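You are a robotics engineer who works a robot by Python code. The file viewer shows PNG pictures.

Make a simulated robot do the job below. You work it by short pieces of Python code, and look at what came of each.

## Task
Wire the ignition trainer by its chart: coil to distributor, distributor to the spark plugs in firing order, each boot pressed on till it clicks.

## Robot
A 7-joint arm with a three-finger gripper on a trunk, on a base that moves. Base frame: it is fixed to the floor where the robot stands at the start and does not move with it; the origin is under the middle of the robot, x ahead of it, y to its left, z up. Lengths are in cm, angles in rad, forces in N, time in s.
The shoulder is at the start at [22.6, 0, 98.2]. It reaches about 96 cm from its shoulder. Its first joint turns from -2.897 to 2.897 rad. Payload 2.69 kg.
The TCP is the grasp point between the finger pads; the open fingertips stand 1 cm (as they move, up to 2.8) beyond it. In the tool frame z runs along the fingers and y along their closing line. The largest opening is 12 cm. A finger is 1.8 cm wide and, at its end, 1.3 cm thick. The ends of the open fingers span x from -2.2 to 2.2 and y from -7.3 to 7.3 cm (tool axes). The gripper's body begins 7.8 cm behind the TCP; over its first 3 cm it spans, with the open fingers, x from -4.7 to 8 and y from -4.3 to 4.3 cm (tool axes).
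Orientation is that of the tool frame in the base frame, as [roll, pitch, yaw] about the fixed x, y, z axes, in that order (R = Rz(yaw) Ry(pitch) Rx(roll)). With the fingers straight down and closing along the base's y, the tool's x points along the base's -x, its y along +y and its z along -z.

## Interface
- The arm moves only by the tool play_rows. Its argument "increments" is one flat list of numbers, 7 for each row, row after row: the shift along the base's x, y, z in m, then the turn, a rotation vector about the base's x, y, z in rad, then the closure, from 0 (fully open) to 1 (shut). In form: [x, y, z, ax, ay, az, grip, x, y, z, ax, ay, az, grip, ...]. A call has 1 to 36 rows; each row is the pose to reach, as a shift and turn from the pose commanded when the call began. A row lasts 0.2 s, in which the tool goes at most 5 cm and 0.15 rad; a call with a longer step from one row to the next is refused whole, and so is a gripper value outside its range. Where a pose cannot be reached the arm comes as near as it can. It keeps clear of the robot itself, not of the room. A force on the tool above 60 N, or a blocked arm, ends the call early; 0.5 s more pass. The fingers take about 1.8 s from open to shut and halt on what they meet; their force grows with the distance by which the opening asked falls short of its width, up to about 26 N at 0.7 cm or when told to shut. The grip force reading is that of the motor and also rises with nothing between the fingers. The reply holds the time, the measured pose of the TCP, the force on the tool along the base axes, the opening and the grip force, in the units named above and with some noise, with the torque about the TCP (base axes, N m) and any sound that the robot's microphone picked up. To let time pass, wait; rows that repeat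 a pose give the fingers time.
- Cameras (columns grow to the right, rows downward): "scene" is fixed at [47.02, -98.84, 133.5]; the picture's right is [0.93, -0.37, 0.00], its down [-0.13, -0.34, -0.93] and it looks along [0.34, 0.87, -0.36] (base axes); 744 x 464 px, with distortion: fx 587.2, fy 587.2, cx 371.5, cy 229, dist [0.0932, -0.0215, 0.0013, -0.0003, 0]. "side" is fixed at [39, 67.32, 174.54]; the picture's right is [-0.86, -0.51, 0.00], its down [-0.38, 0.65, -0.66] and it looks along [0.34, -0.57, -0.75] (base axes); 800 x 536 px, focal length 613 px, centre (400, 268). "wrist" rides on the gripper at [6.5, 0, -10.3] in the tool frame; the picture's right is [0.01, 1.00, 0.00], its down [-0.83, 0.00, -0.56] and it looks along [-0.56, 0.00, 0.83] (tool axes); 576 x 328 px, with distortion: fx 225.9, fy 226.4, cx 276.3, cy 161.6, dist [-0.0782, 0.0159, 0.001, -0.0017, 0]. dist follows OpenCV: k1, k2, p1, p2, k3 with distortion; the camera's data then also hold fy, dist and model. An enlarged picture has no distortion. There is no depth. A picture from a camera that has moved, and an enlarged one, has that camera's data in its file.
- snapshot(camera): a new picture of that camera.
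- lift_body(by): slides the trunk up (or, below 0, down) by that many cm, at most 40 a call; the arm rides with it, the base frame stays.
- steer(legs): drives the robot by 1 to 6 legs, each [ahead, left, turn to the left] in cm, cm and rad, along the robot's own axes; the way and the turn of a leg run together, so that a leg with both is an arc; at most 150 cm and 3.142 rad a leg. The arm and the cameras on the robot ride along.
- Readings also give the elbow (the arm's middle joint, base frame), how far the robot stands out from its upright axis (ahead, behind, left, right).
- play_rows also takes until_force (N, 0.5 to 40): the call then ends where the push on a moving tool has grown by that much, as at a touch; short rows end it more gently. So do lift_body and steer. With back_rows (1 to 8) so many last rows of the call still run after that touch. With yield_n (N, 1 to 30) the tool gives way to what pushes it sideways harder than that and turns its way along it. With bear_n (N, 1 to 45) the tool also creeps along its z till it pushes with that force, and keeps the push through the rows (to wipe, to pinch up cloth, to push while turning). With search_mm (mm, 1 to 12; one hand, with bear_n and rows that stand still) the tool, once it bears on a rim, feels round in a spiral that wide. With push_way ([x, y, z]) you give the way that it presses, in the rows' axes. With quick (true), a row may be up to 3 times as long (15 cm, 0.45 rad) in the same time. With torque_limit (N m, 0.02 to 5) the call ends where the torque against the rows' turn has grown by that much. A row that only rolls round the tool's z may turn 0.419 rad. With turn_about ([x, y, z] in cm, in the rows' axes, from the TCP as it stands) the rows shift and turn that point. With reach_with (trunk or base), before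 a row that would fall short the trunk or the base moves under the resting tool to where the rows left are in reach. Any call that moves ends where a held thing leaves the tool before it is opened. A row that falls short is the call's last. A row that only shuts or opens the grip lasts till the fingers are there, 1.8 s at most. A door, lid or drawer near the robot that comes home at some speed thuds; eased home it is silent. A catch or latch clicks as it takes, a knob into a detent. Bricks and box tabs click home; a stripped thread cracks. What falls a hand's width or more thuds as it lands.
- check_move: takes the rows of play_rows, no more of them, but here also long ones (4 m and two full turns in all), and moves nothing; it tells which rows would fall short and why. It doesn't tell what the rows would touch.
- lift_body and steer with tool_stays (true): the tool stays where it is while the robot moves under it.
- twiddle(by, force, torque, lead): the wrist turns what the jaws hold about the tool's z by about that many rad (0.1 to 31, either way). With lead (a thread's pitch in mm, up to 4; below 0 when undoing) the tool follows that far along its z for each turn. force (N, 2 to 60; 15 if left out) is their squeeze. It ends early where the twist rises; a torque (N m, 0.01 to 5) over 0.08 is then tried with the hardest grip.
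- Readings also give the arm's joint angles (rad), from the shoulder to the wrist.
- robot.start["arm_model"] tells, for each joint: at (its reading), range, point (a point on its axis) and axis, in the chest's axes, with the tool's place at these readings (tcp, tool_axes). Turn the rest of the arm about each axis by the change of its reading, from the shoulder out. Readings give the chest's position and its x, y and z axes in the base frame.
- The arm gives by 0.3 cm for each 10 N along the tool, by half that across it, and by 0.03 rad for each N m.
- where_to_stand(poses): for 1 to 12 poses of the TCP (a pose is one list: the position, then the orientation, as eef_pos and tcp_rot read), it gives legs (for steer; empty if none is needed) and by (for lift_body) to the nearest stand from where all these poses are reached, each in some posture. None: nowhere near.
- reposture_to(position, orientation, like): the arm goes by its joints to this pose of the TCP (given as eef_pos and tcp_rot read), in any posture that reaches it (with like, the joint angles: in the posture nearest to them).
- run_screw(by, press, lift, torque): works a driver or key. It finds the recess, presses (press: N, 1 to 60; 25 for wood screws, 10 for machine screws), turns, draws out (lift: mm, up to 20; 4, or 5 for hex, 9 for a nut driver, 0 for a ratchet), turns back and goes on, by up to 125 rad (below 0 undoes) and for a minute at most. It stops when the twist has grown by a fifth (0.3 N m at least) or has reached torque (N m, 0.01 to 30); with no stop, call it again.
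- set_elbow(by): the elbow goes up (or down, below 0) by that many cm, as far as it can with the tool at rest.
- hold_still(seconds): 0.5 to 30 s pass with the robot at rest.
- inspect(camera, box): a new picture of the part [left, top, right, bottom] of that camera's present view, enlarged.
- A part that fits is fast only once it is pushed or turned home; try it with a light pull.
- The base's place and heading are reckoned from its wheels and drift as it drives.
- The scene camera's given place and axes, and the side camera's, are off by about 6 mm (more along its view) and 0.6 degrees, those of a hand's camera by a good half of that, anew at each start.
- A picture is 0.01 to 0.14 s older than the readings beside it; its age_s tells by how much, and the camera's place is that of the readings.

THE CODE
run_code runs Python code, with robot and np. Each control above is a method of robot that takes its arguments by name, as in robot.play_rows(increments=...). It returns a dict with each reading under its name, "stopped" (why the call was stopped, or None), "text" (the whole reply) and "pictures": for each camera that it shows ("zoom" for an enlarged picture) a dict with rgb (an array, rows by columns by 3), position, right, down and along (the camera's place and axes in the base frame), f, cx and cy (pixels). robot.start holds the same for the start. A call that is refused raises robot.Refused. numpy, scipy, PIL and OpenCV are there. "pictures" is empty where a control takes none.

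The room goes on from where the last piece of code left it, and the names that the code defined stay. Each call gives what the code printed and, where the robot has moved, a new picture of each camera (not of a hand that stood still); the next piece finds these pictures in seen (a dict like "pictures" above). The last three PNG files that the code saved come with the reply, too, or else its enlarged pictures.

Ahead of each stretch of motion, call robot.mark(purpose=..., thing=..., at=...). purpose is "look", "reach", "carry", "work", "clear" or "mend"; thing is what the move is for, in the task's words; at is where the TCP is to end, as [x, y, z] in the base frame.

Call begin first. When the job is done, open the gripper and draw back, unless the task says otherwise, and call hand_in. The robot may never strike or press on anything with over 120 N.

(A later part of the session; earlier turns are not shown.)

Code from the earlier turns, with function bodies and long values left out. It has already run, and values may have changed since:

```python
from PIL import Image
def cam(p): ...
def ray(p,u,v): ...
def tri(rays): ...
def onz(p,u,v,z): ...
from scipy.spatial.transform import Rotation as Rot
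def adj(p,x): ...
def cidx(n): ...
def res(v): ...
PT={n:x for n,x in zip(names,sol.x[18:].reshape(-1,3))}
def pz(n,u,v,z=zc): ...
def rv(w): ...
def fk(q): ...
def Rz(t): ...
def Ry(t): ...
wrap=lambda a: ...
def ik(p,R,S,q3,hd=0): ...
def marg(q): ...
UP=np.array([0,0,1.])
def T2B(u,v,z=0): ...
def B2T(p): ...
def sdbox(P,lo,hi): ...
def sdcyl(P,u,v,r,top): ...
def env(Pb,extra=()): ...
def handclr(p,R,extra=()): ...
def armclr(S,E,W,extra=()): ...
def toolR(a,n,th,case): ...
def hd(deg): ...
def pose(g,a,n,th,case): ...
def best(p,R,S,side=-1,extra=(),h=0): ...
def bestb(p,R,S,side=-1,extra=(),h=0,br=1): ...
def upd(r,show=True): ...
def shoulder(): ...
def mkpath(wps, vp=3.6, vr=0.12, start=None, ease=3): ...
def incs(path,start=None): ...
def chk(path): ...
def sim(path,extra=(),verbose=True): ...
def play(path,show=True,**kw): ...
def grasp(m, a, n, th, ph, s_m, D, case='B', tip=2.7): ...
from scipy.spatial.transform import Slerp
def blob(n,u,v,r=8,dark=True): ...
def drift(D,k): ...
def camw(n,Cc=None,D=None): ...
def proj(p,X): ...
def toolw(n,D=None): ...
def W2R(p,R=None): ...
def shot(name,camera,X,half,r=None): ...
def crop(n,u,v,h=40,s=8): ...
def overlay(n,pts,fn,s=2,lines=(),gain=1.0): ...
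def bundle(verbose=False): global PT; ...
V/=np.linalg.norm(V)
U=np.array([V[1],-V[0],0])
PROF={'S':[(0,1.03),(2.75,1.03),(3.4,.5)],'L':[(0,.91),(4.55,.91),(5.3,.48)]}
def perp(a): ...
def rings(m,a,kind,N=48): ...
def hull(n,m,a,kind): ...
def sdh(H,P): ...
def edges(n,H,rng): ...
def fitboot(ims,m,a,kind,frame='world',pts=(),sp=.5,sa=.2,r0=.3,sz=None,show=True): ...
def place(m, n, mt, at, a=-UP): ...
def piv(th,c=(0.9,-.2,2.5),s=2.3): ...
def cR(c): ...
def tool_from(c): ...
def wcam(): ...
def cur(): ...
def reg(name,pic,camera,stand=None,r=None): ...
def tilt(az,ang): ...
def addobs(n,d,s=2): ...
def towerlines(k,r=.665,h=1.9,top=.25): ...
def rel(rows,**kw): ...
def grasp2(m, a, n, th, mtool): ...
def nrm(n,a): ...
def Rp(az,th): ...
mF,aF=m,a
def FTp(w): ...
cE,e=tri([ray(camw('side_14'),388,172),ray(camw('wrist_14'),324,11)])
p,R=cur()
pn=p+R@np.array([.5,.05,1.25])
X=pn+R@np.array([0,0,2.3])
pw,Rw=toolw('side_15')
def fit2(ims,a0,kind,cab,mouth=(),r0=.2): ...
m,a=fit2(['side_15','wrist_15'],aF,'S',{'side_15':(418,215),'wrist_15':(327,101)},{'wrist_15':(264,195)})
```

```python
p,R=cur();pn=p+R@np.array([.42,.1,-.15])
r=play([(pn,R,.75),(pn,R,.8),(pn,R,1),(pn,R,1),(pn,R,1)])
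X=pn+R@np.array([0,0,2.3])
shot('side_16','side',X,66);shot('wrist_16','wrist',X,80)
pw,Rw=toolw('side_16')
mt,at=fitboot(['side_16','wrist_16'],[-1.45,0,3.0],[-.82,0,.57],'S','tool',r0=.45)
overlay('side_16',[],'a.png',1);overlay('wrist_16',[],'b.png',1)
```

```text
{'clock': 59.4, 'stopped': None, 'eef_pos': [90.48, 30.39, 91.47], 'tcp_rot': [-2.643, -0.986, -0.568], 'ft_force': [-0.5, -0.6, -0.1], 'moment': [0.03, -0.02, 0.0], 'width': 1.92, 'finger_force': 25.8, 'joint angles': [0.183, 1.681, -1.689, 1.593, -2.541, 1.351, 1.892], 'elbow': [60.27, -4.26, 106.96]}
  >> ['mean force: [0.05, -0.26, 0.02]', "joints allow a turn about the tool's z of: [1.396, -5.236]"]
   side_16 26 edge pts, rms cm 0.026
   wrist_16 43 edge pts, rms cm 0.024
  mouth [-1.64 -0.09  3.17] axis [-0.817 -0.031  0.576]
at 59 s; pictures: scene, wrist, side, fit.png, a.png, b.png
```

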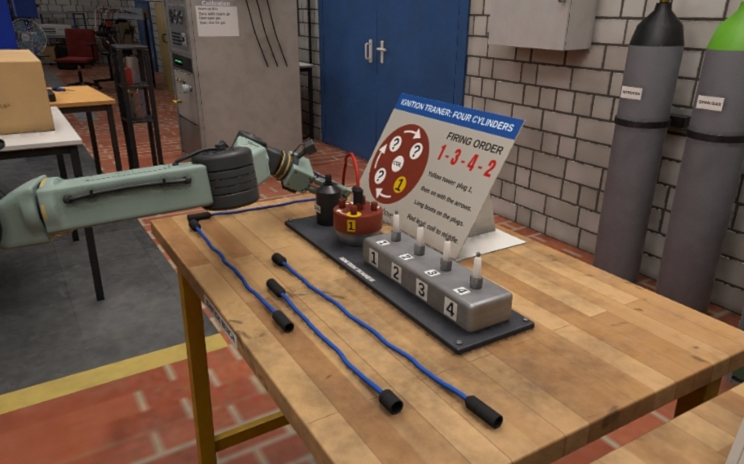

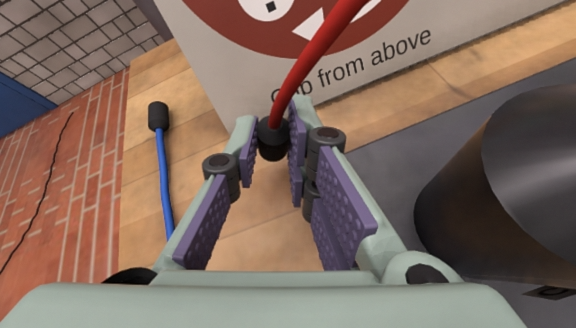

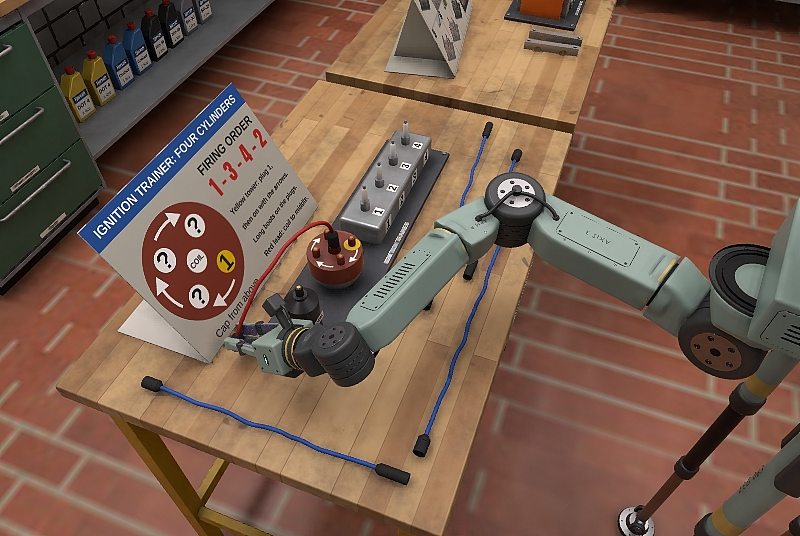

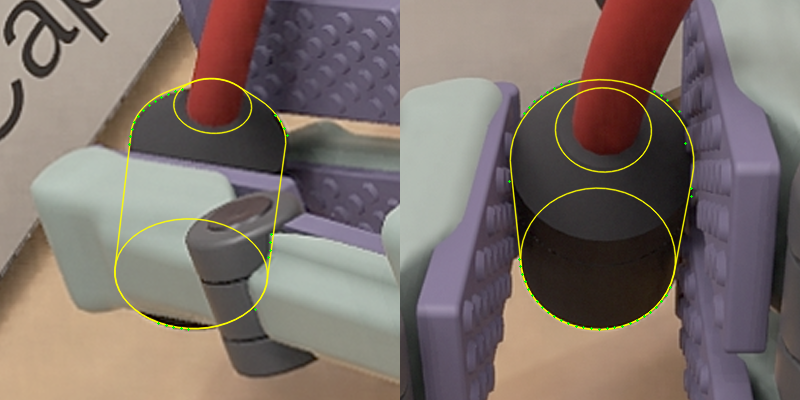

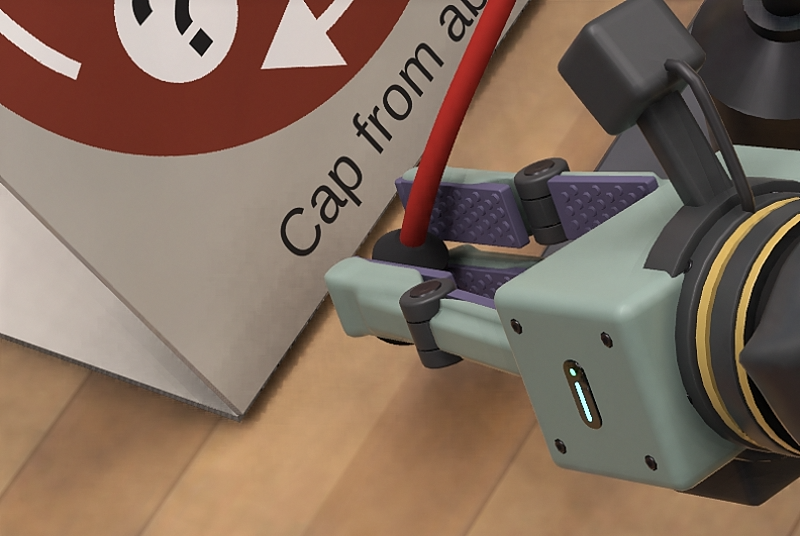

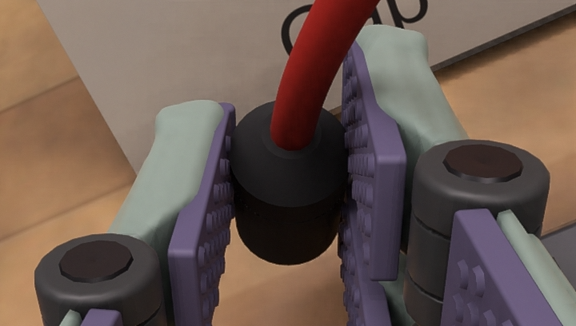

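```python
EX=[('bm',0,0,1.0,98.8)]
wps=[(*place(T2B(7,21.5,95),hd(-12),mt,at,tilt(72,-9)),1),(*place(T2B(3.5,17,100),hd(3),mt,at,tilt(72,-3)),1),(*place(PT['coil']+UP*1.9+V*.3,hd(14),mt,at),1),(*place(PT['coil']+UP*.6,hd(15),mt,at),1)]
robot.mark(purpose='carry',thing='red coil lead to the coil',at=[float(x) for x in wps[-1][0]])
path=mkpath(wps,vp=1.9,vr=.08);sim(path,EX);c=chk(path);print(c)
def hover(k,kind,tag,cams=('side','scene','wrist'),r0=.25):
    X=PT[k]+UP*1.5
    for c in cams:shot(c+tag,c,X,{'side':66,'scene':62,'wrist':75}[c])
    pw,Rw=toolw(cams[0]+tag)
    m,a=fitboot([c+tag for c in cams],pw+Rw@mt,Rw@at,kind,r0=r0);print('off',(m-PT[k]).round(2),'tool',(Rw.T@(m-pw)).round(2),(Rw.T@a).round(3))
    L=(towerlines(k,.69) if kind=='S' else towerlines(k,.57,4.2,1.1))+rings(m,a,kind)[:1];T=[]
    for c in cams:
        overlay(c+tag,[PT[k]],'t.png',lines=L,gain=1.3);im=np.array(Image.open('t.png'));u,v=(proj(camw(c+tag),PT[k])*2).astype(int);im=np.pad(im,((300,300),(300,300),(0,0)));T.append(im[v:v+560,u+70:u+530])
    Image.fromarray(np.concatenate(T,1)).save('a.png');import os;os.remove('t.png')
    return m,a,Rw.T@(m-pw),Rw.T@a
if c[0].startswith('every'):
    r=play(path+[path[-1]]*2);m,a,mt2,at2=hover('coil','S','_17')
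```

```text
15 rows; margin (0.33, 0) hand (np.float64(2.1), 'coil', 0) arm (np.float64(12.0), 'coil', 0) max dq 0.1 q end [ 0.68  1.71 -1.34  1.96 -2.12  1.13  0.96]
['every row is in reach']
{'clock': 63.0, 'stopped': None, 'eef_pos': [83.88, 20.23, 102.11], 'tcp_rot': [3.084, -0.955, 0.496], 'ft_force': [-0.4, 0.6, 0.5], 'moment': [0.0, 0.05, 0.03], 'width': 1.92, 'finger_force': 26.2, 'joint angles': [0.71, 1.854, -1.429, 1.963, -2.065, 1.014, 1.045], 'elbow': [52.63, -21.26, 114.2]}
  >> ['mean force: [-0.05, 0.34, -0.44]', "joints allow a turn about the tool's z of: [2.793, -4.189]"]
   side_17 18 edge pts, rms cm 0.012
   scene_17 7 edge pts, rms cm 0.037
   wrist_17 26 edge pts, rms cm 0.017
  mouth [85.5  20.93 98.91] axis [-0.023 -0.035 -0.999]
off [-0.07  0.01  0.7 ] tool [-1.69 -0.07  3.19] [-0.837 -0.013  0.547]
at 63 s; pictures: scene, wrist, side, fit.png, a.png
```

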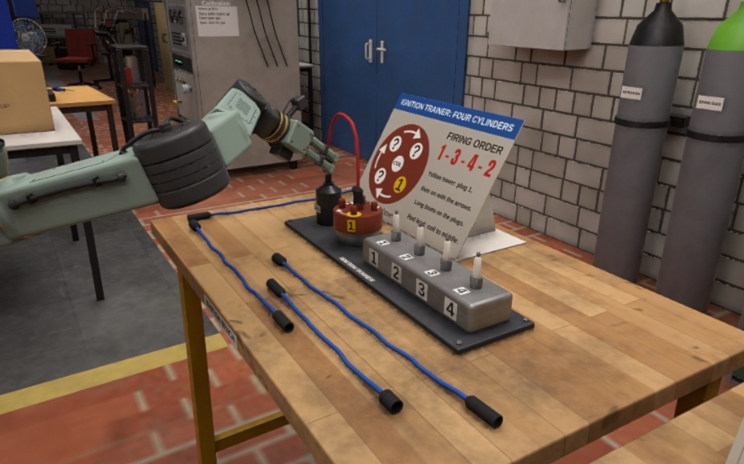

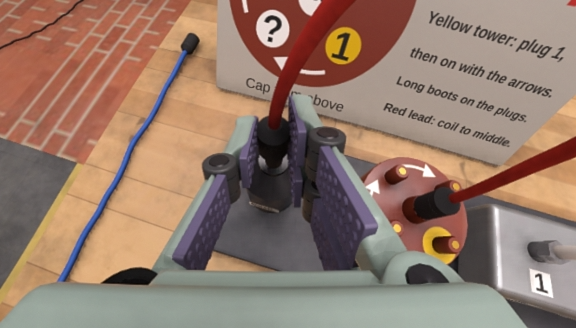

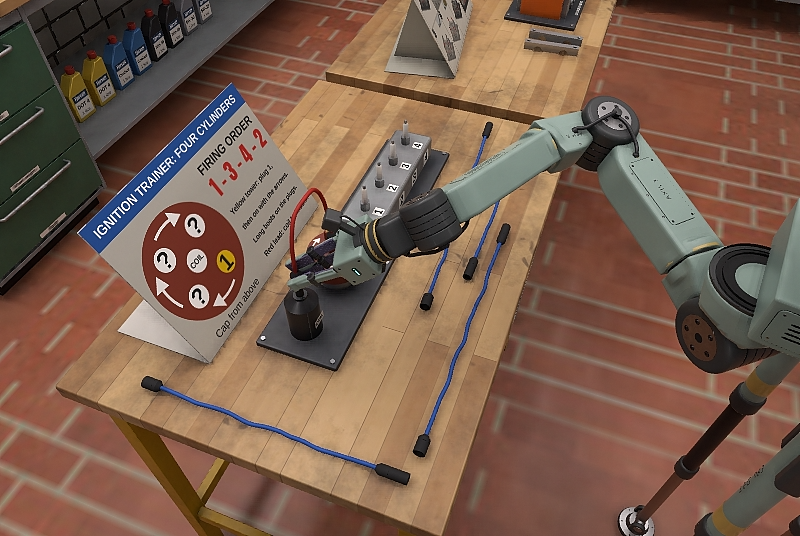

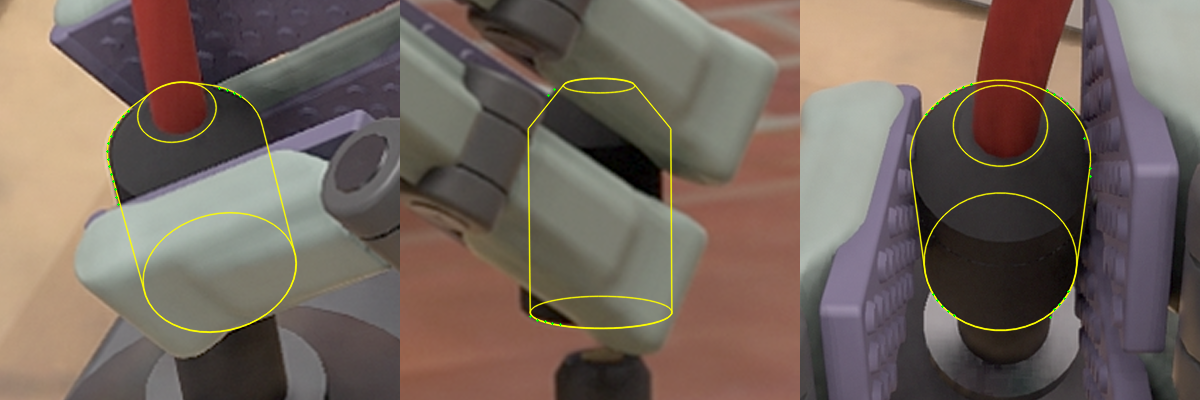

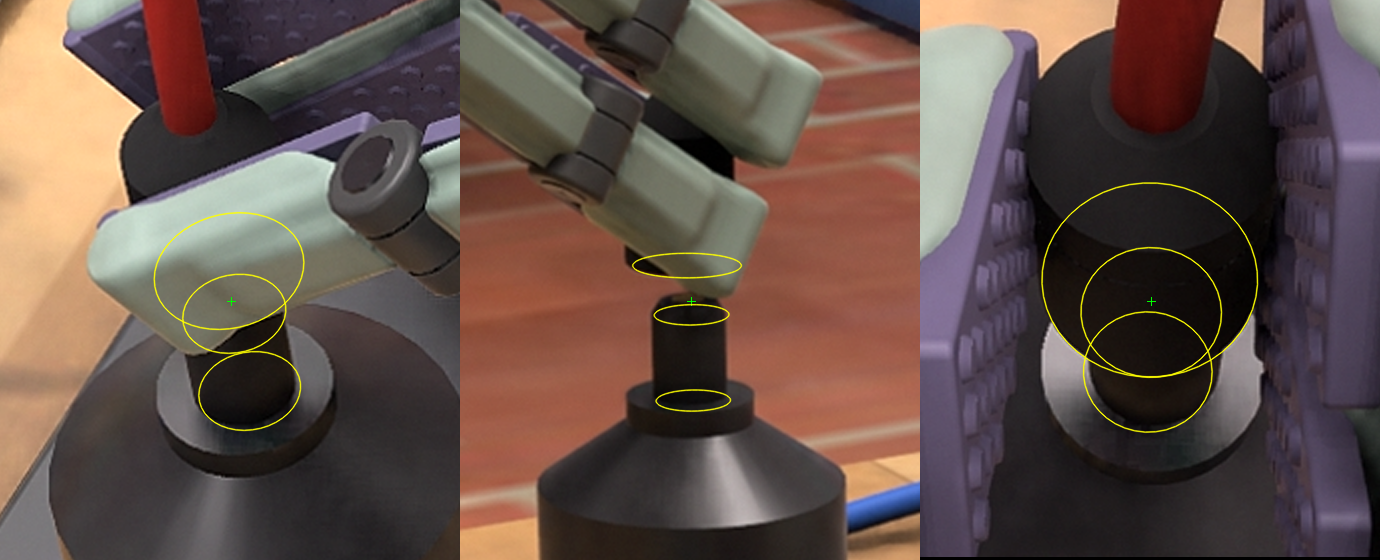

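```python
def press(d,h,thing,depth=1.88,over=.75,uf=26,dR=None):
    p,R=cur();d=np.array(d,float);tot=h+depth+over
    robot.mark(purpose='work',thing=thing,at=[float(x) for x in p+d-UP*(h+depth)])
    ks=np.r_[min(.15,h/2),np.linspace(min(.15,h/2),tot,int(np.ceil(tot/.27))+1)[1:]]
    R2=R if dR is None else dR@R
    path=[(p+d-UP*k,R2,1) for k in ks];r=play(path+[path[-1]],until_force=uf)
    pw,Rw=cur();print('sank',round(p[2]-pw[2],2),'of',round(h+depth,2));return r
r=press(hd(15)*.13+hd(-75)*.04,.7,'press the red lead boot on the coil')
X=PT['coil'];shot('scene_18','scene',X,62);shot('wrist_18','wrist',X,75)
```

```text
{'clock': 66.2, 'stopped': None, 'eef_pos': [84.01, 20.2, 99.81], 'tcp_rot': [3.077, -0.979, 0.508], 'ft_force': [1.2, -0.3, 19.7], 'moment': [-0.02, -0.34, -0.02], 'width': 1.92, 'finger_force': 26.3, 'joint angles': [0.716, 1.803, -1.471, 1.993, -2.162, 0.991, 1.08], 'elbow': [52.89, -21.63, 112.04]}
  >> ["joints allow a turn about the tool's z of: [2.793, -4.363]"]
sank 2.32 of 2.58
at 66 s; pictures: scene, wrist, side, 217_zoom.png, 220_zoom.png
```

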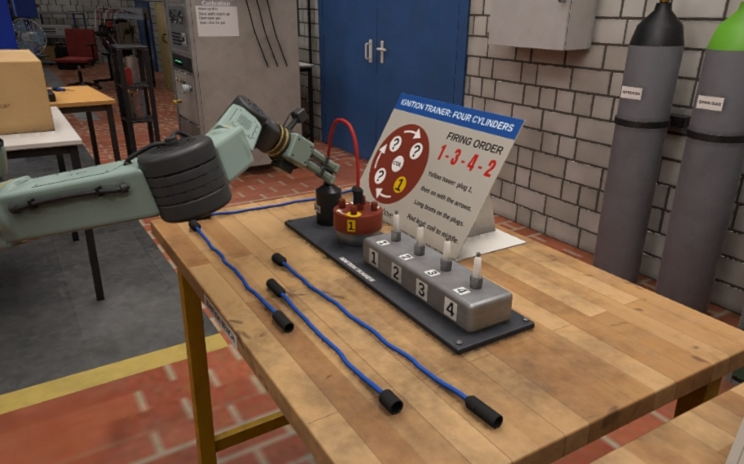

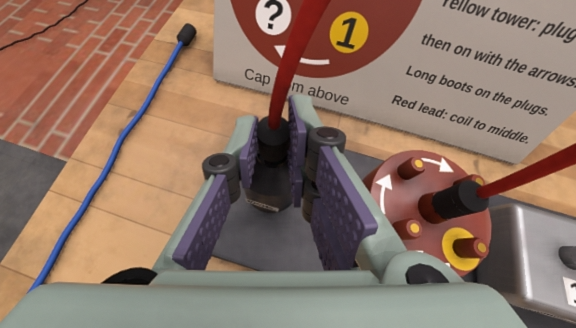

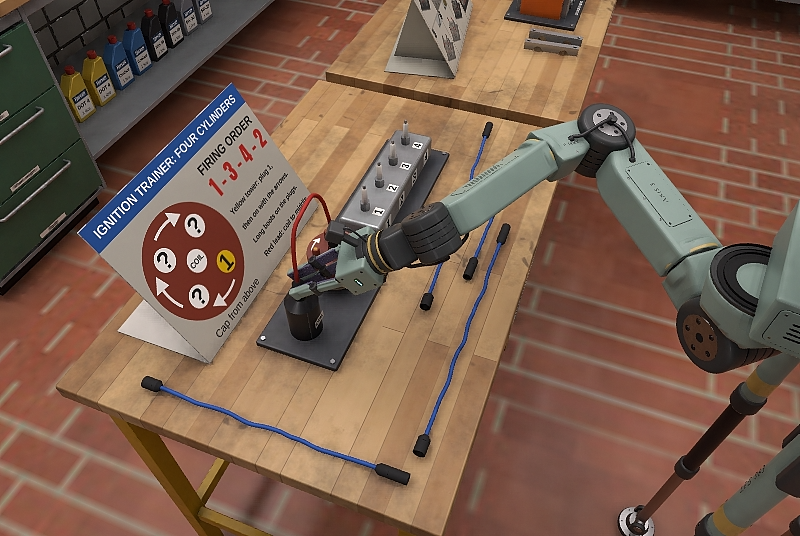

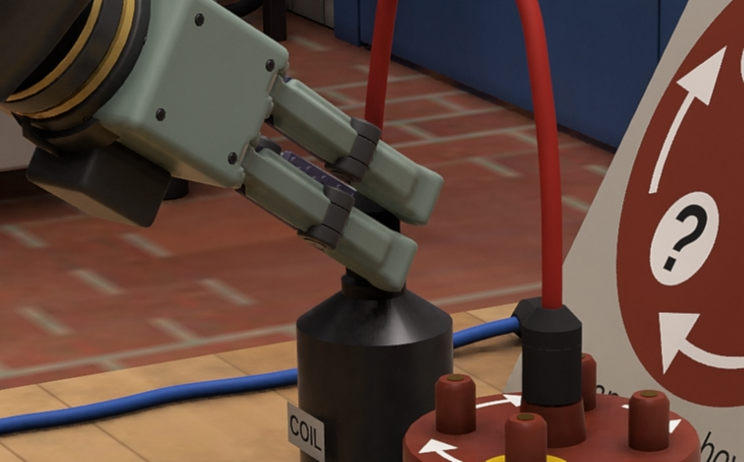

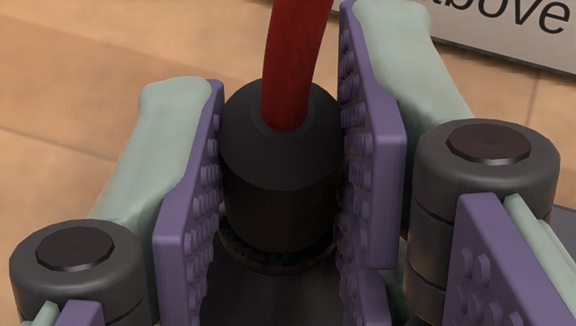

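```python
p,R=cur()
robot.mark(purpose='mend',thing='regrip the red lead boot higher on the coil',at=[float(x) for x in p+UP*.6])
r=rel([((0,0,.5),1),((0,0,1.0),1),((0,0,1.0),.805),((0,0,1.0),.805),((0,0,1.55),.805),((0,0,1.55),.805),((0,0,1.55),1),((0,0,1.55),1)])
p2,R=cur();print(p2-p)
X=PT['coil'];shot('scene_19','scene',X,62);shot('wrist_19','wrist',X,75)
```

```text
{'clock': 68.7, 'stopped': None, 'eef_pos': [84.05, 20.15, 100.42], 'tcp_rot': [3.083, -0.955, 0.502], 'ft_force': [0.2, 0.8, 0.8], 'moment': [0.0, -0.01, -0.03], 'width': 1.92, 'finger_force': 25.8, 'joint angles': [0.712, 1.833, -1.457, 1.97, -2.096, 0.993, 1.052], 'elbow': [52.62, -21.09, 112.85]}
  >> ['mean force: [-0.17, 0.17, 0.46]', "joints allow a turn about the tool's z of: [2.793, -4.189]"]
[0.25281835 0.07410479 0.47999046]
at 69 s; pictures: scene, wrist, side, 226_zoom.png, 229_zoom.png
```

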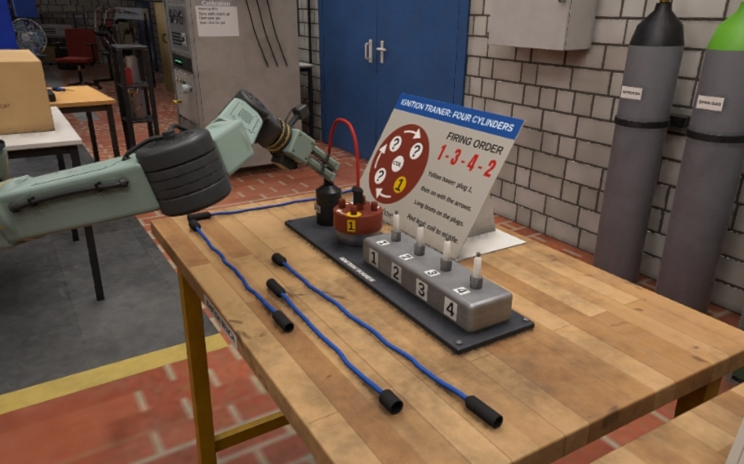

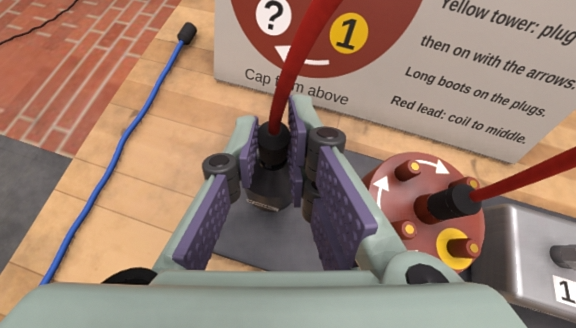

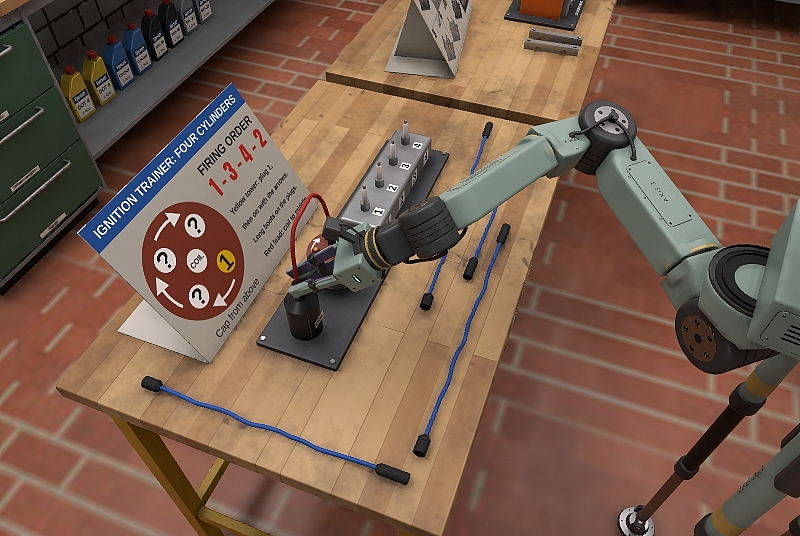

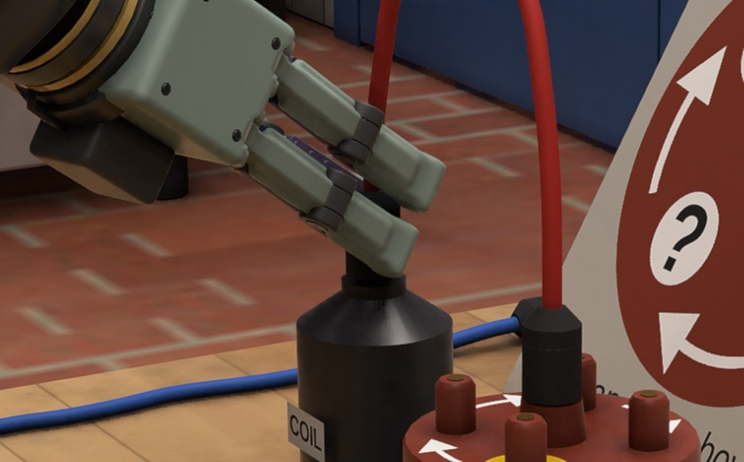

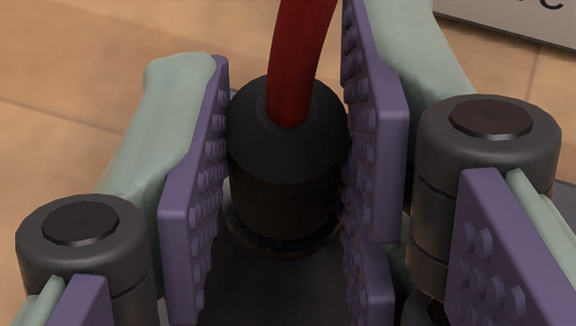

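```python
robot.mark(purpose='work',thing='press the red lead boot on the coil',at=[84.0,20.2,100.1])
r=rel([((0,0,-k),1) for k in(.25,.5,.75,.95,1.1,1.1)],until_force=26)
X=PT['coil'];shot('scene_20','scene',X,62)
```

```text
{'clock': 70.1, 'stopped': None, 'eef_pos': [84.11, 20.25, 100.07], 'tcp_rot': [3.082, -0.97, 0.505], 'ft_force': [2.1, 1.0, 16.5], 'moment': [0.15, -0.17, 0.01], 'width': 1.92, 'finger_force': 25.7, 'joint angles': [0.716, 1.82, -1.464, 1.983, -2.133, 0.988, 1.068], 'elbow': [52.72, -21.59, 112.64]}
  >> ["joints allow a turn about the tool's z of: [2.793, -4.189]", 'heard: snap']
at 70 s; pictures: scene, wrist, side, 233_zoom.png
```

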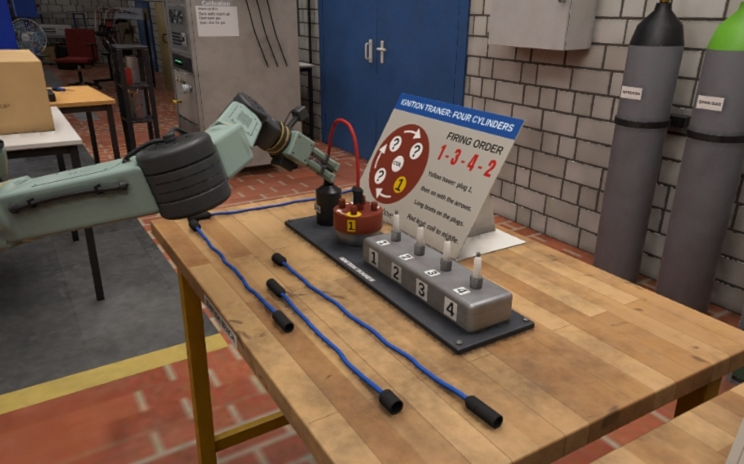

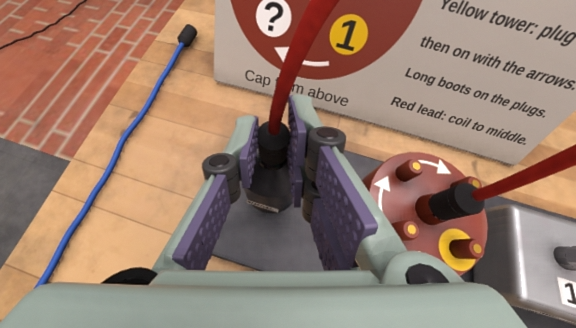

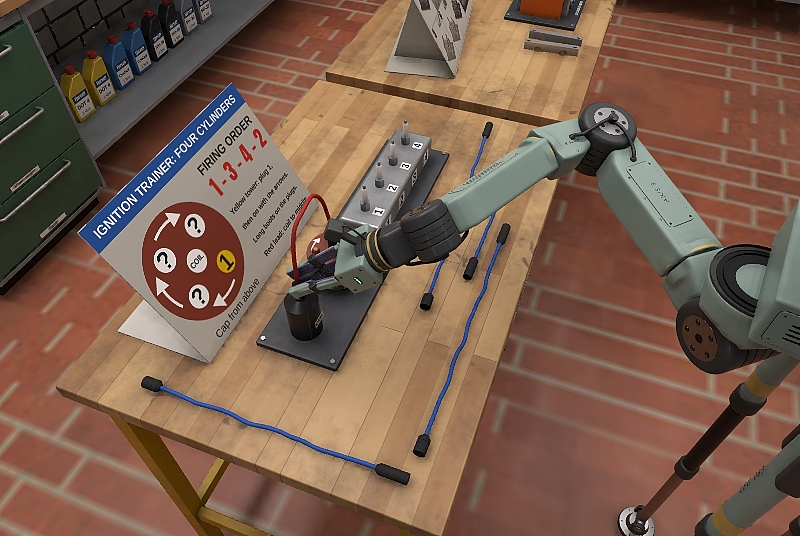

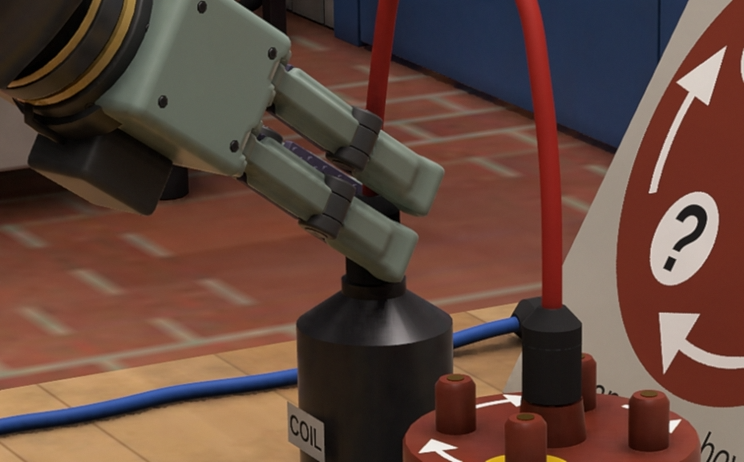

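```python
def pull(F,thing,op=.795,extra=.24):
    p,R=cur();u=F/23.
    robot.mark(purpose='work',thing='light pull on '+thing,at=[float(x) for x in p])
    r=rel([((0,0,u*.6),1),((0,0,u+extra),1),((0,0,u+extra),1),((0,0,u+extra),1),((0,0,u+extra),1)])
    f=r['mean force'][2] if 'mean force' in r else r['ft_force'][2]
    if f<-2.2:
        robot.mark(purpose='clear',thing=thing,at=[float(x) for x in p-R[:,2]*5])
        rel([((0,0,f/23.),1),((0,0,f/23.),op),((0,0,f/23.),op)]);return True
    return False
ok=pull(16.5,'red lead boot on the coil',.76);print(ok)
X=T2B(-23,-11.5,87);shot('side_21','side',X,66);shot('scene_21','scene',X,62)
a0=V.copy()
m3,a3=fitboot(['side_21','scene_21'],PT['L3Lc']+a0*5.3,a0,'L',r0=.4);print(B2T(m3),a3@U)
```

```text
{'clock': 71.2, 'stopped': None, 'eef_pos': [84.15, 20.26, 100.09], 'tcp_rot': [3.084, -0.958, 0.5], 'ft_force': [1.3, 0.7, 2.0], 'moment': [0.14, -0.15, 0.0], 'width': 1.92, 'finger_force': 25.9, 'joint angles': [0.712, 1.826, -1.459, 1.976, -2.11, 0.993, 1.058], 'elbow': [52.72, -21.08, 112.45]}
  >> ['mean force: [1.37, 0.58, 2.09]', "joints allow a turn about the tool's z of: [2.793, -4.189]"]
False
   side_21 83 edge pts, rms cm 0.026
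   scene_21 55 edge pts, rms cm 0.038
  mouth [66.41 -4.07 86.74] axis [-0.161  0.987  0.002]
[-22.97875863  -8.55526997  86.74367951] 0.003416408735026141
at 71 s; pictures: scene, wrist, side, fit.png
```

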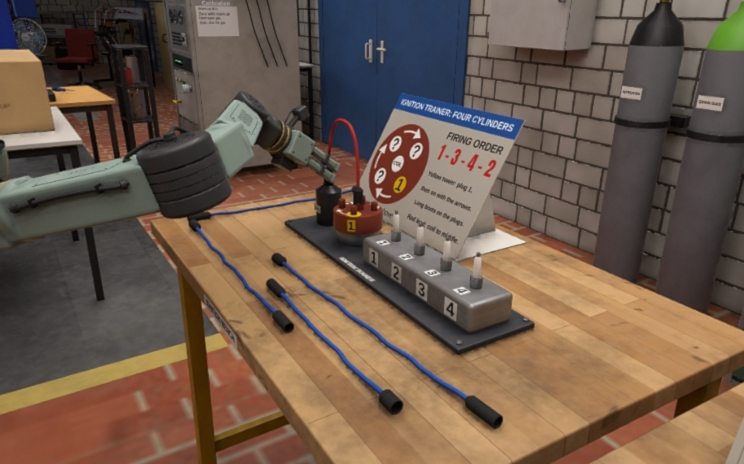

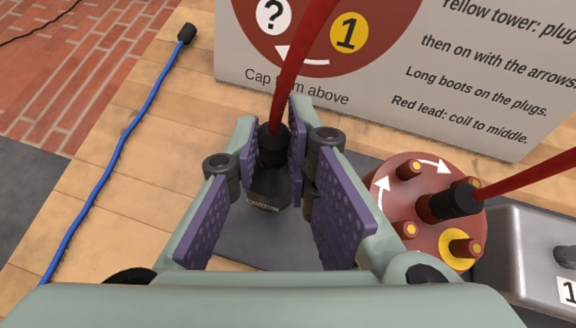

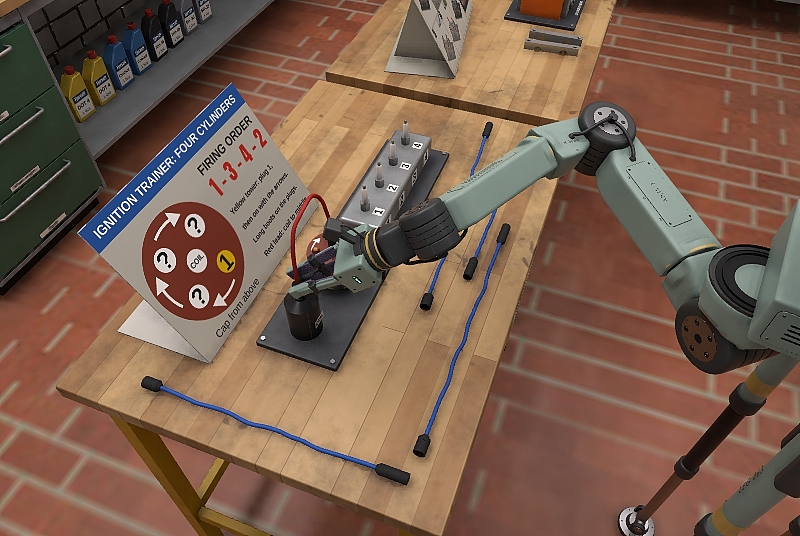

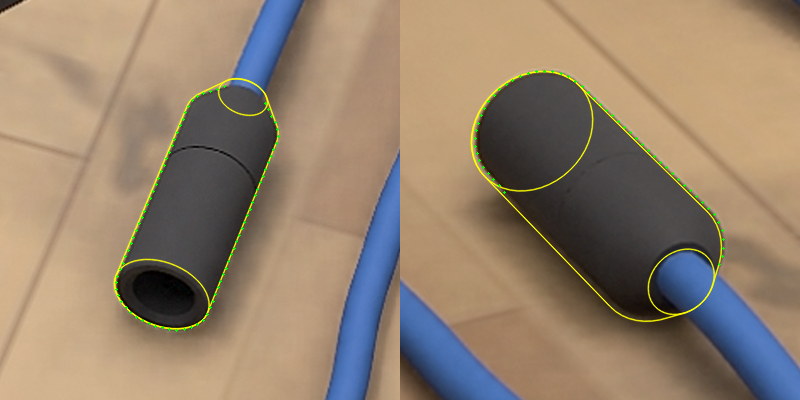

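```python
def pull2(thing,first,op=.76):
    p,R=cur();robot.mark(purpose='work',thing='light pull on '+thing,at=[float(x) for x in p])
    r=rel([((0,0,first*.6),1)]+[((0,0,first),1)]*3);f=r['ft_force'][2]
    if f>-3:
        d=(f+5)/17.;r=rel([((0,0,d),1)]*3);f=r['ft_force'][2]
    if f<-2.5:
        robot.mark(purpose='clear',thing=thing,at=[float(x) for x in p-R[:,2]*5])
        rel([((0,0,f/20.),1),((0,0,f/20.),op),((0,0,f/20.),op)]);return True
    return False
ok=pull2('red lead boot on the coil',.45);print(ok)
EX=[('bm',0,0,1.0,100),('bc',0,13,1.0,101)]
m3[2]=86.88;a3[2]=0
pg,Rg=W2R(*grasp(m3,a3,-UP,17,7,4.55,.93,tip=2.77));hov=pg+UP*4
p,R=cur();sl=Slerp([0,1],Rot.from_matrix(np.array([R,Rg])))
path=mkpath([(p-R[:,2]*4.2,sl(.02).as_matrix(),.72),(W2R(T2B(-15,3,102.5)),sl(.45).as_matrix(),.72),(hov+UP*3+np.array([1,1.5,0]),sl(.92).as_matrix(),.73),(hov,Rg,.74)],vp=3,vr=.125)
Q=sim(path+[(pg,Rg,.75)],EX);print(Q[::3].round(1));print(chk(path+[(pg,Rg,.75)]),pg)
```

```text
{'clock': 72.1, 'stopped': None, 'eef_pos': [84.09, 20.22, 100.23], 'tcp_rot': [3.086, -0.947, 0.501], 'ft_force': [0.7, -1.4, -9.8], 'moment': [-0.09, 0.12, -0.04], 'width': 1.92, 'finger_force': 25.9, 'joint angles': [0.709, 1.833, -1.456, 1.969, -2.087, 1.0, 1.047], 'elbow': [52.85, -21.23, 112.85]}
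  >> ['mean force: [0.43, -0.45, -8.9]', "joints allow a turn about the tool's z of: [2.793, -4.189]"]
{'clock': 73.0, 'stopped': None, 'eef_pos': [83.84, 20.31, 100.22], 'tcp_rot': [3.08, -0.96, 0.504], 'ft_force': [0.5, -0.3, 0.1], 'moment': [-0.04, 0.01, -0.02], 'width': 2.83, 'finger_force': 0.0, 'joint angles': [0.712, 1.826, -1.459, 1.977, -2.114, 0.997, 1.061], 'elbow': [53.02, -21.27, 112.73]}
  >> ['mean force: [-0.06, -0.02, 0.18]', "joints allow a turn about the tool's z of: [2.793, -4.189]"]
True
23 rows; margin (0.25, 15) hand (np.float64(4.4), 'bc', 0) arm (np.float64(18.3), 'table', 6) max dq 0.11 q end [ 1.19  1.7  -1.46  1.84 -1.09  1.6   2.1 ]
[[ 0.7  1.8 -1.5  2.  -2.1  1.   1.1]
 [ 0.8  1.8 -1.3  2.1 -2.   1.2  1.2]
 [ 0.8  1.7 -1.2  2.1 -1.9  1.5  1.4]
 [ 0.8  1.8 -1.2  2.1 -1.6  1.6  1.6]
 [ 0.9  1.8 -1.2  2.  -1.4  1.6  1.8]
 [ 1.   1.7 -1.2  1.9 -1.3  1.8  1.9]
 [ 1.1  1.8 -1.3  1.8 -1.1  1.7  2. ]
 [ 1.2  1.8 -1.4  1.8 -1.   1.6  2.1]]
['every row is in reach'] [67.24896756 -7.30404178 89.22457464]
at 73 s; pictures: scene, wrist, side
```

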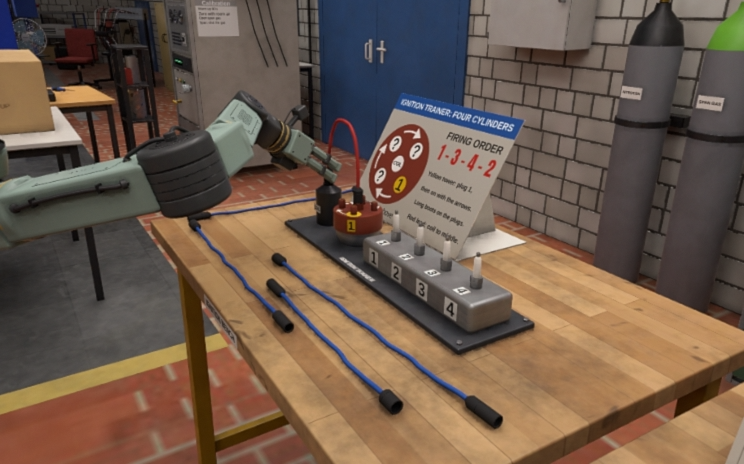

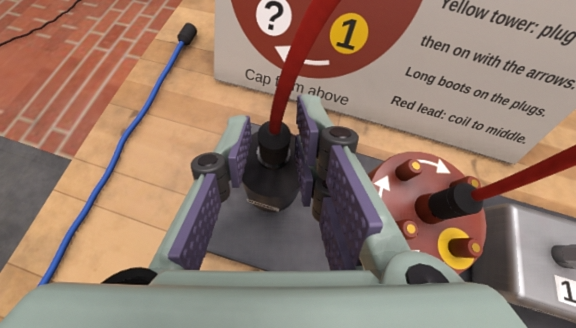

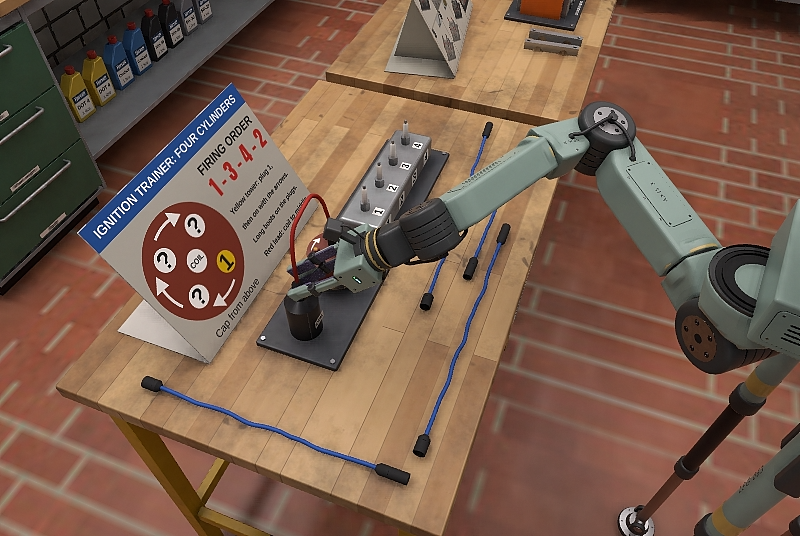

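```python
robot.mark(purpose='reach',thing='lead for plug 1, long boot',at=[float(x) for x in pg])
r=play(path)
X=m3-a3*2.6
shot('side_22','side',X,66);shot('wrist_22','wrist',X,85);shot('scene_22','scene',X,62)
m,a=fitboot(['side_22','wrist_22','scene_22','side_21'],m3,a3,'L',r0=.3);print(B2T(m),m-m3)
```

```text
{'clock': 78.2, 'stopped': None, 'eef_pos': [67.39, -7.46, 92.95], 'tcp_rot': [3.014, 0.301, -1.447], 'ft_force': [0.1, -0.8, -0.6], 'moment': [-0.01, 0.0, -0.01], 'width': 3.12, 'finger_force': 0.0, 'joint angles': [1.175, 1.682, -1.349, 1.806, -1.082, 1.709, 2.14], 'elbow': [41.19, -32.83, 108.08]}
  >> ["joints allow a turn about the tool's z of: [1.047, -5.236]"]
   side_22 77 edge pts, rms cm 0.024
   wrist_22 75 edge pts, rms cm 0.045
   scene_22 31 edge pts, rms cm 0.026
   side_21 78 edge pts, rms cm 0.025
  mouth [66.35 -3.97 86.84] axis [-0.153  0.988 -0.019]
[-23.02371067  -8.45126822  86.83717222] [-0.06139266  0.095226   -0.04282778]
at 78 s; pictures: scene, wrist, side, fit.png
```

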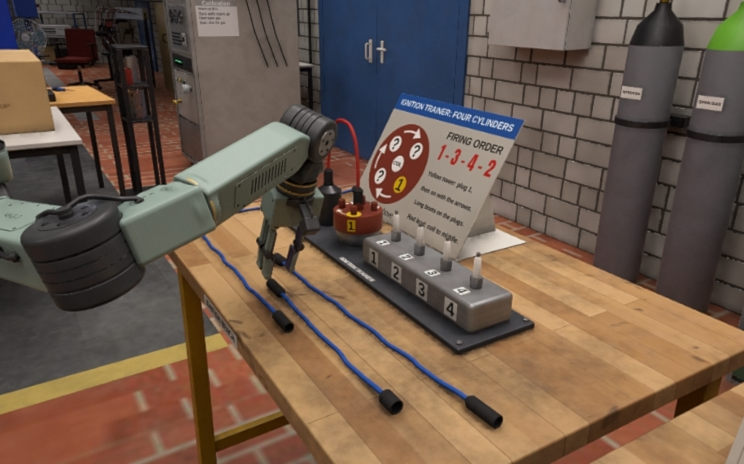

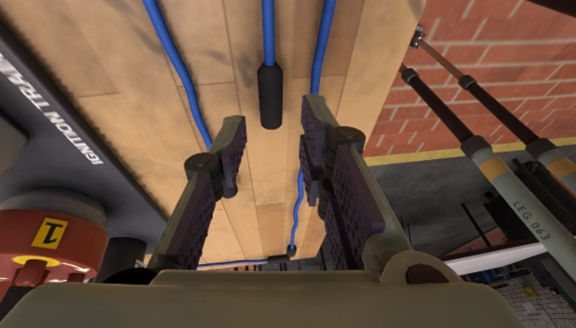

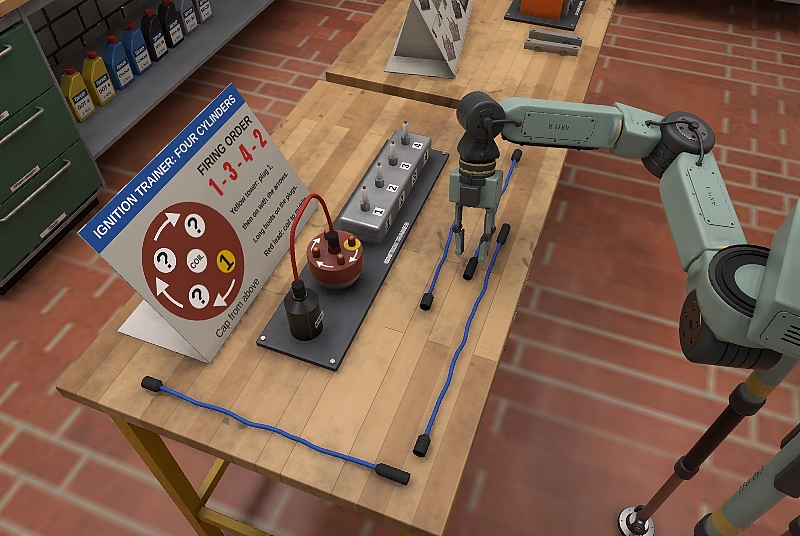

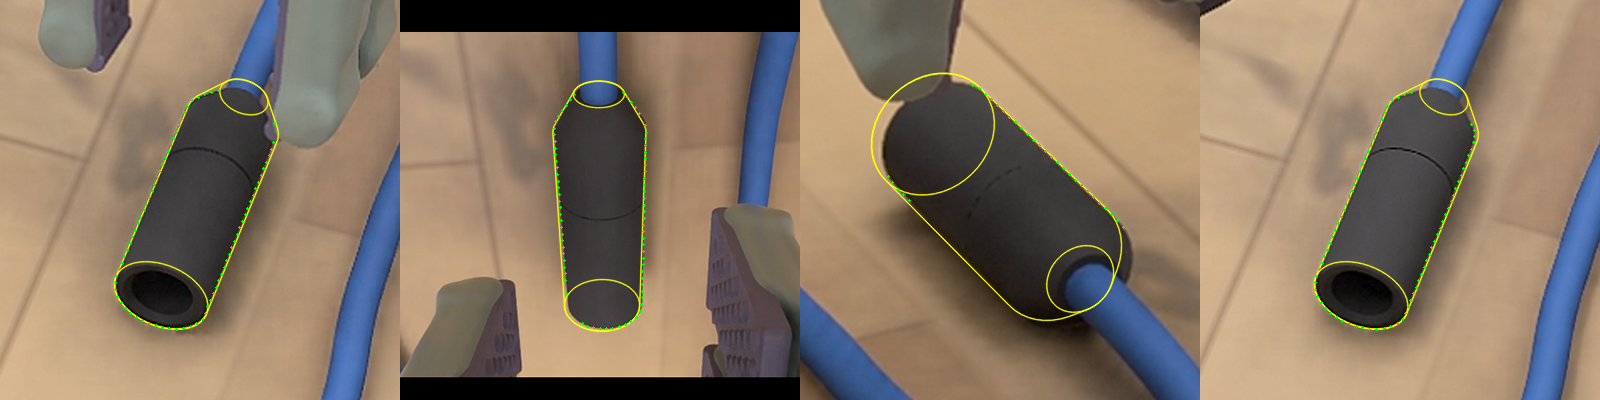

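```python
PROF['L']=[(0,.885),(4.55,.885),(5.2,.48)]
m3=(m+m3)/2;m3[2]=86.88
pg,Rg=W2R(*grasp(m3,a3,-UP,17,7,4.55,.92,tip=2.77))
path=mkpath([(pg+UP*1.2,Rg,.765),(pg,Rg,.765)],vp=1.0,vr=.06,ease=2)
r=play(path+[path[-1]]);p,R=cur();print(p-pg)
if abs(p[2]-pg[2])<.2 and abs(r['ft_force'][2])<6:
    dz=np.clip(pg[2]-p[2],-.15,.05) if r['ft_force'][2]<1.5 else 0
    r=rel([((0,0,dz),.83),((0,0,dz),1),((0,0,dz),1),((0,0,dz),1)])
shot('side_23','side',X,66);shot('wrist_23','wrist',X,85);shot('scene_23','scene',X,62)
pw,Rw=toolw('side_23')
mt,at=fitboot(['side_23','wrist_23','scene_23'],Rw.T@(m3-pw),Rw.T@a3,'L','tool',r0=.25,sp=.15,sa=.05)
```

```text
{'clock': 79.8, 'stopped': None, 'eef_pos': [67.16, -7.15, 89.21], 'tcp_rot': [3.017, 0.292, -1.446], 'ft_force': [-1.1, -0.5, 5.6], 'moment': [0.0, -0.07, -0.01], 'width': 2.78, 'finger_force': 0.1, 'joint angles': [1.18, 1.625, -1.405, 1.85, -1.155, 1.665, 2.145], 'elbow': [41.11, -33.18, 105.83]}
  >> ["joints allow a turn about the tool's z of: [1.047, -5.236]"]
[-0.03721978  0.19369698 -0.08966391]
{'clock': 81.5, 'stopped': None, 'eef_pos': [67.07, -7.3, 89.18], 'tcp_rot': [3.017, 0.291, -1.447], 'ft_force': [0.1, 0.4, 3.0], 'moment': [-0.02, 0.04, 0.0], 'width': 1.72, 'finger_force': 25.8, 'joint angles': [1.182, 1.625, -1.405, 1.854, -1.157, 1.663, 2.147], 'elbow': [41.35, -33.14, 105.87]}
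  >> ['mean force: [-0.35, 0.04, 3.89]', "joints allow a turn about the tool's z of: [1.047, -5.236]"]
   side_23 29 edge pts, rms cm 0.034
   wrist_23 42 edge pts, rms cm 0.026
   scene_23 1 edge pts, rms cm 0.034
  mouth [-2.31 -0.07  3.21] axis [-0.952 -0.005  0.305]
at 82 s; pictures: scene, wrist, side, fit.png
```

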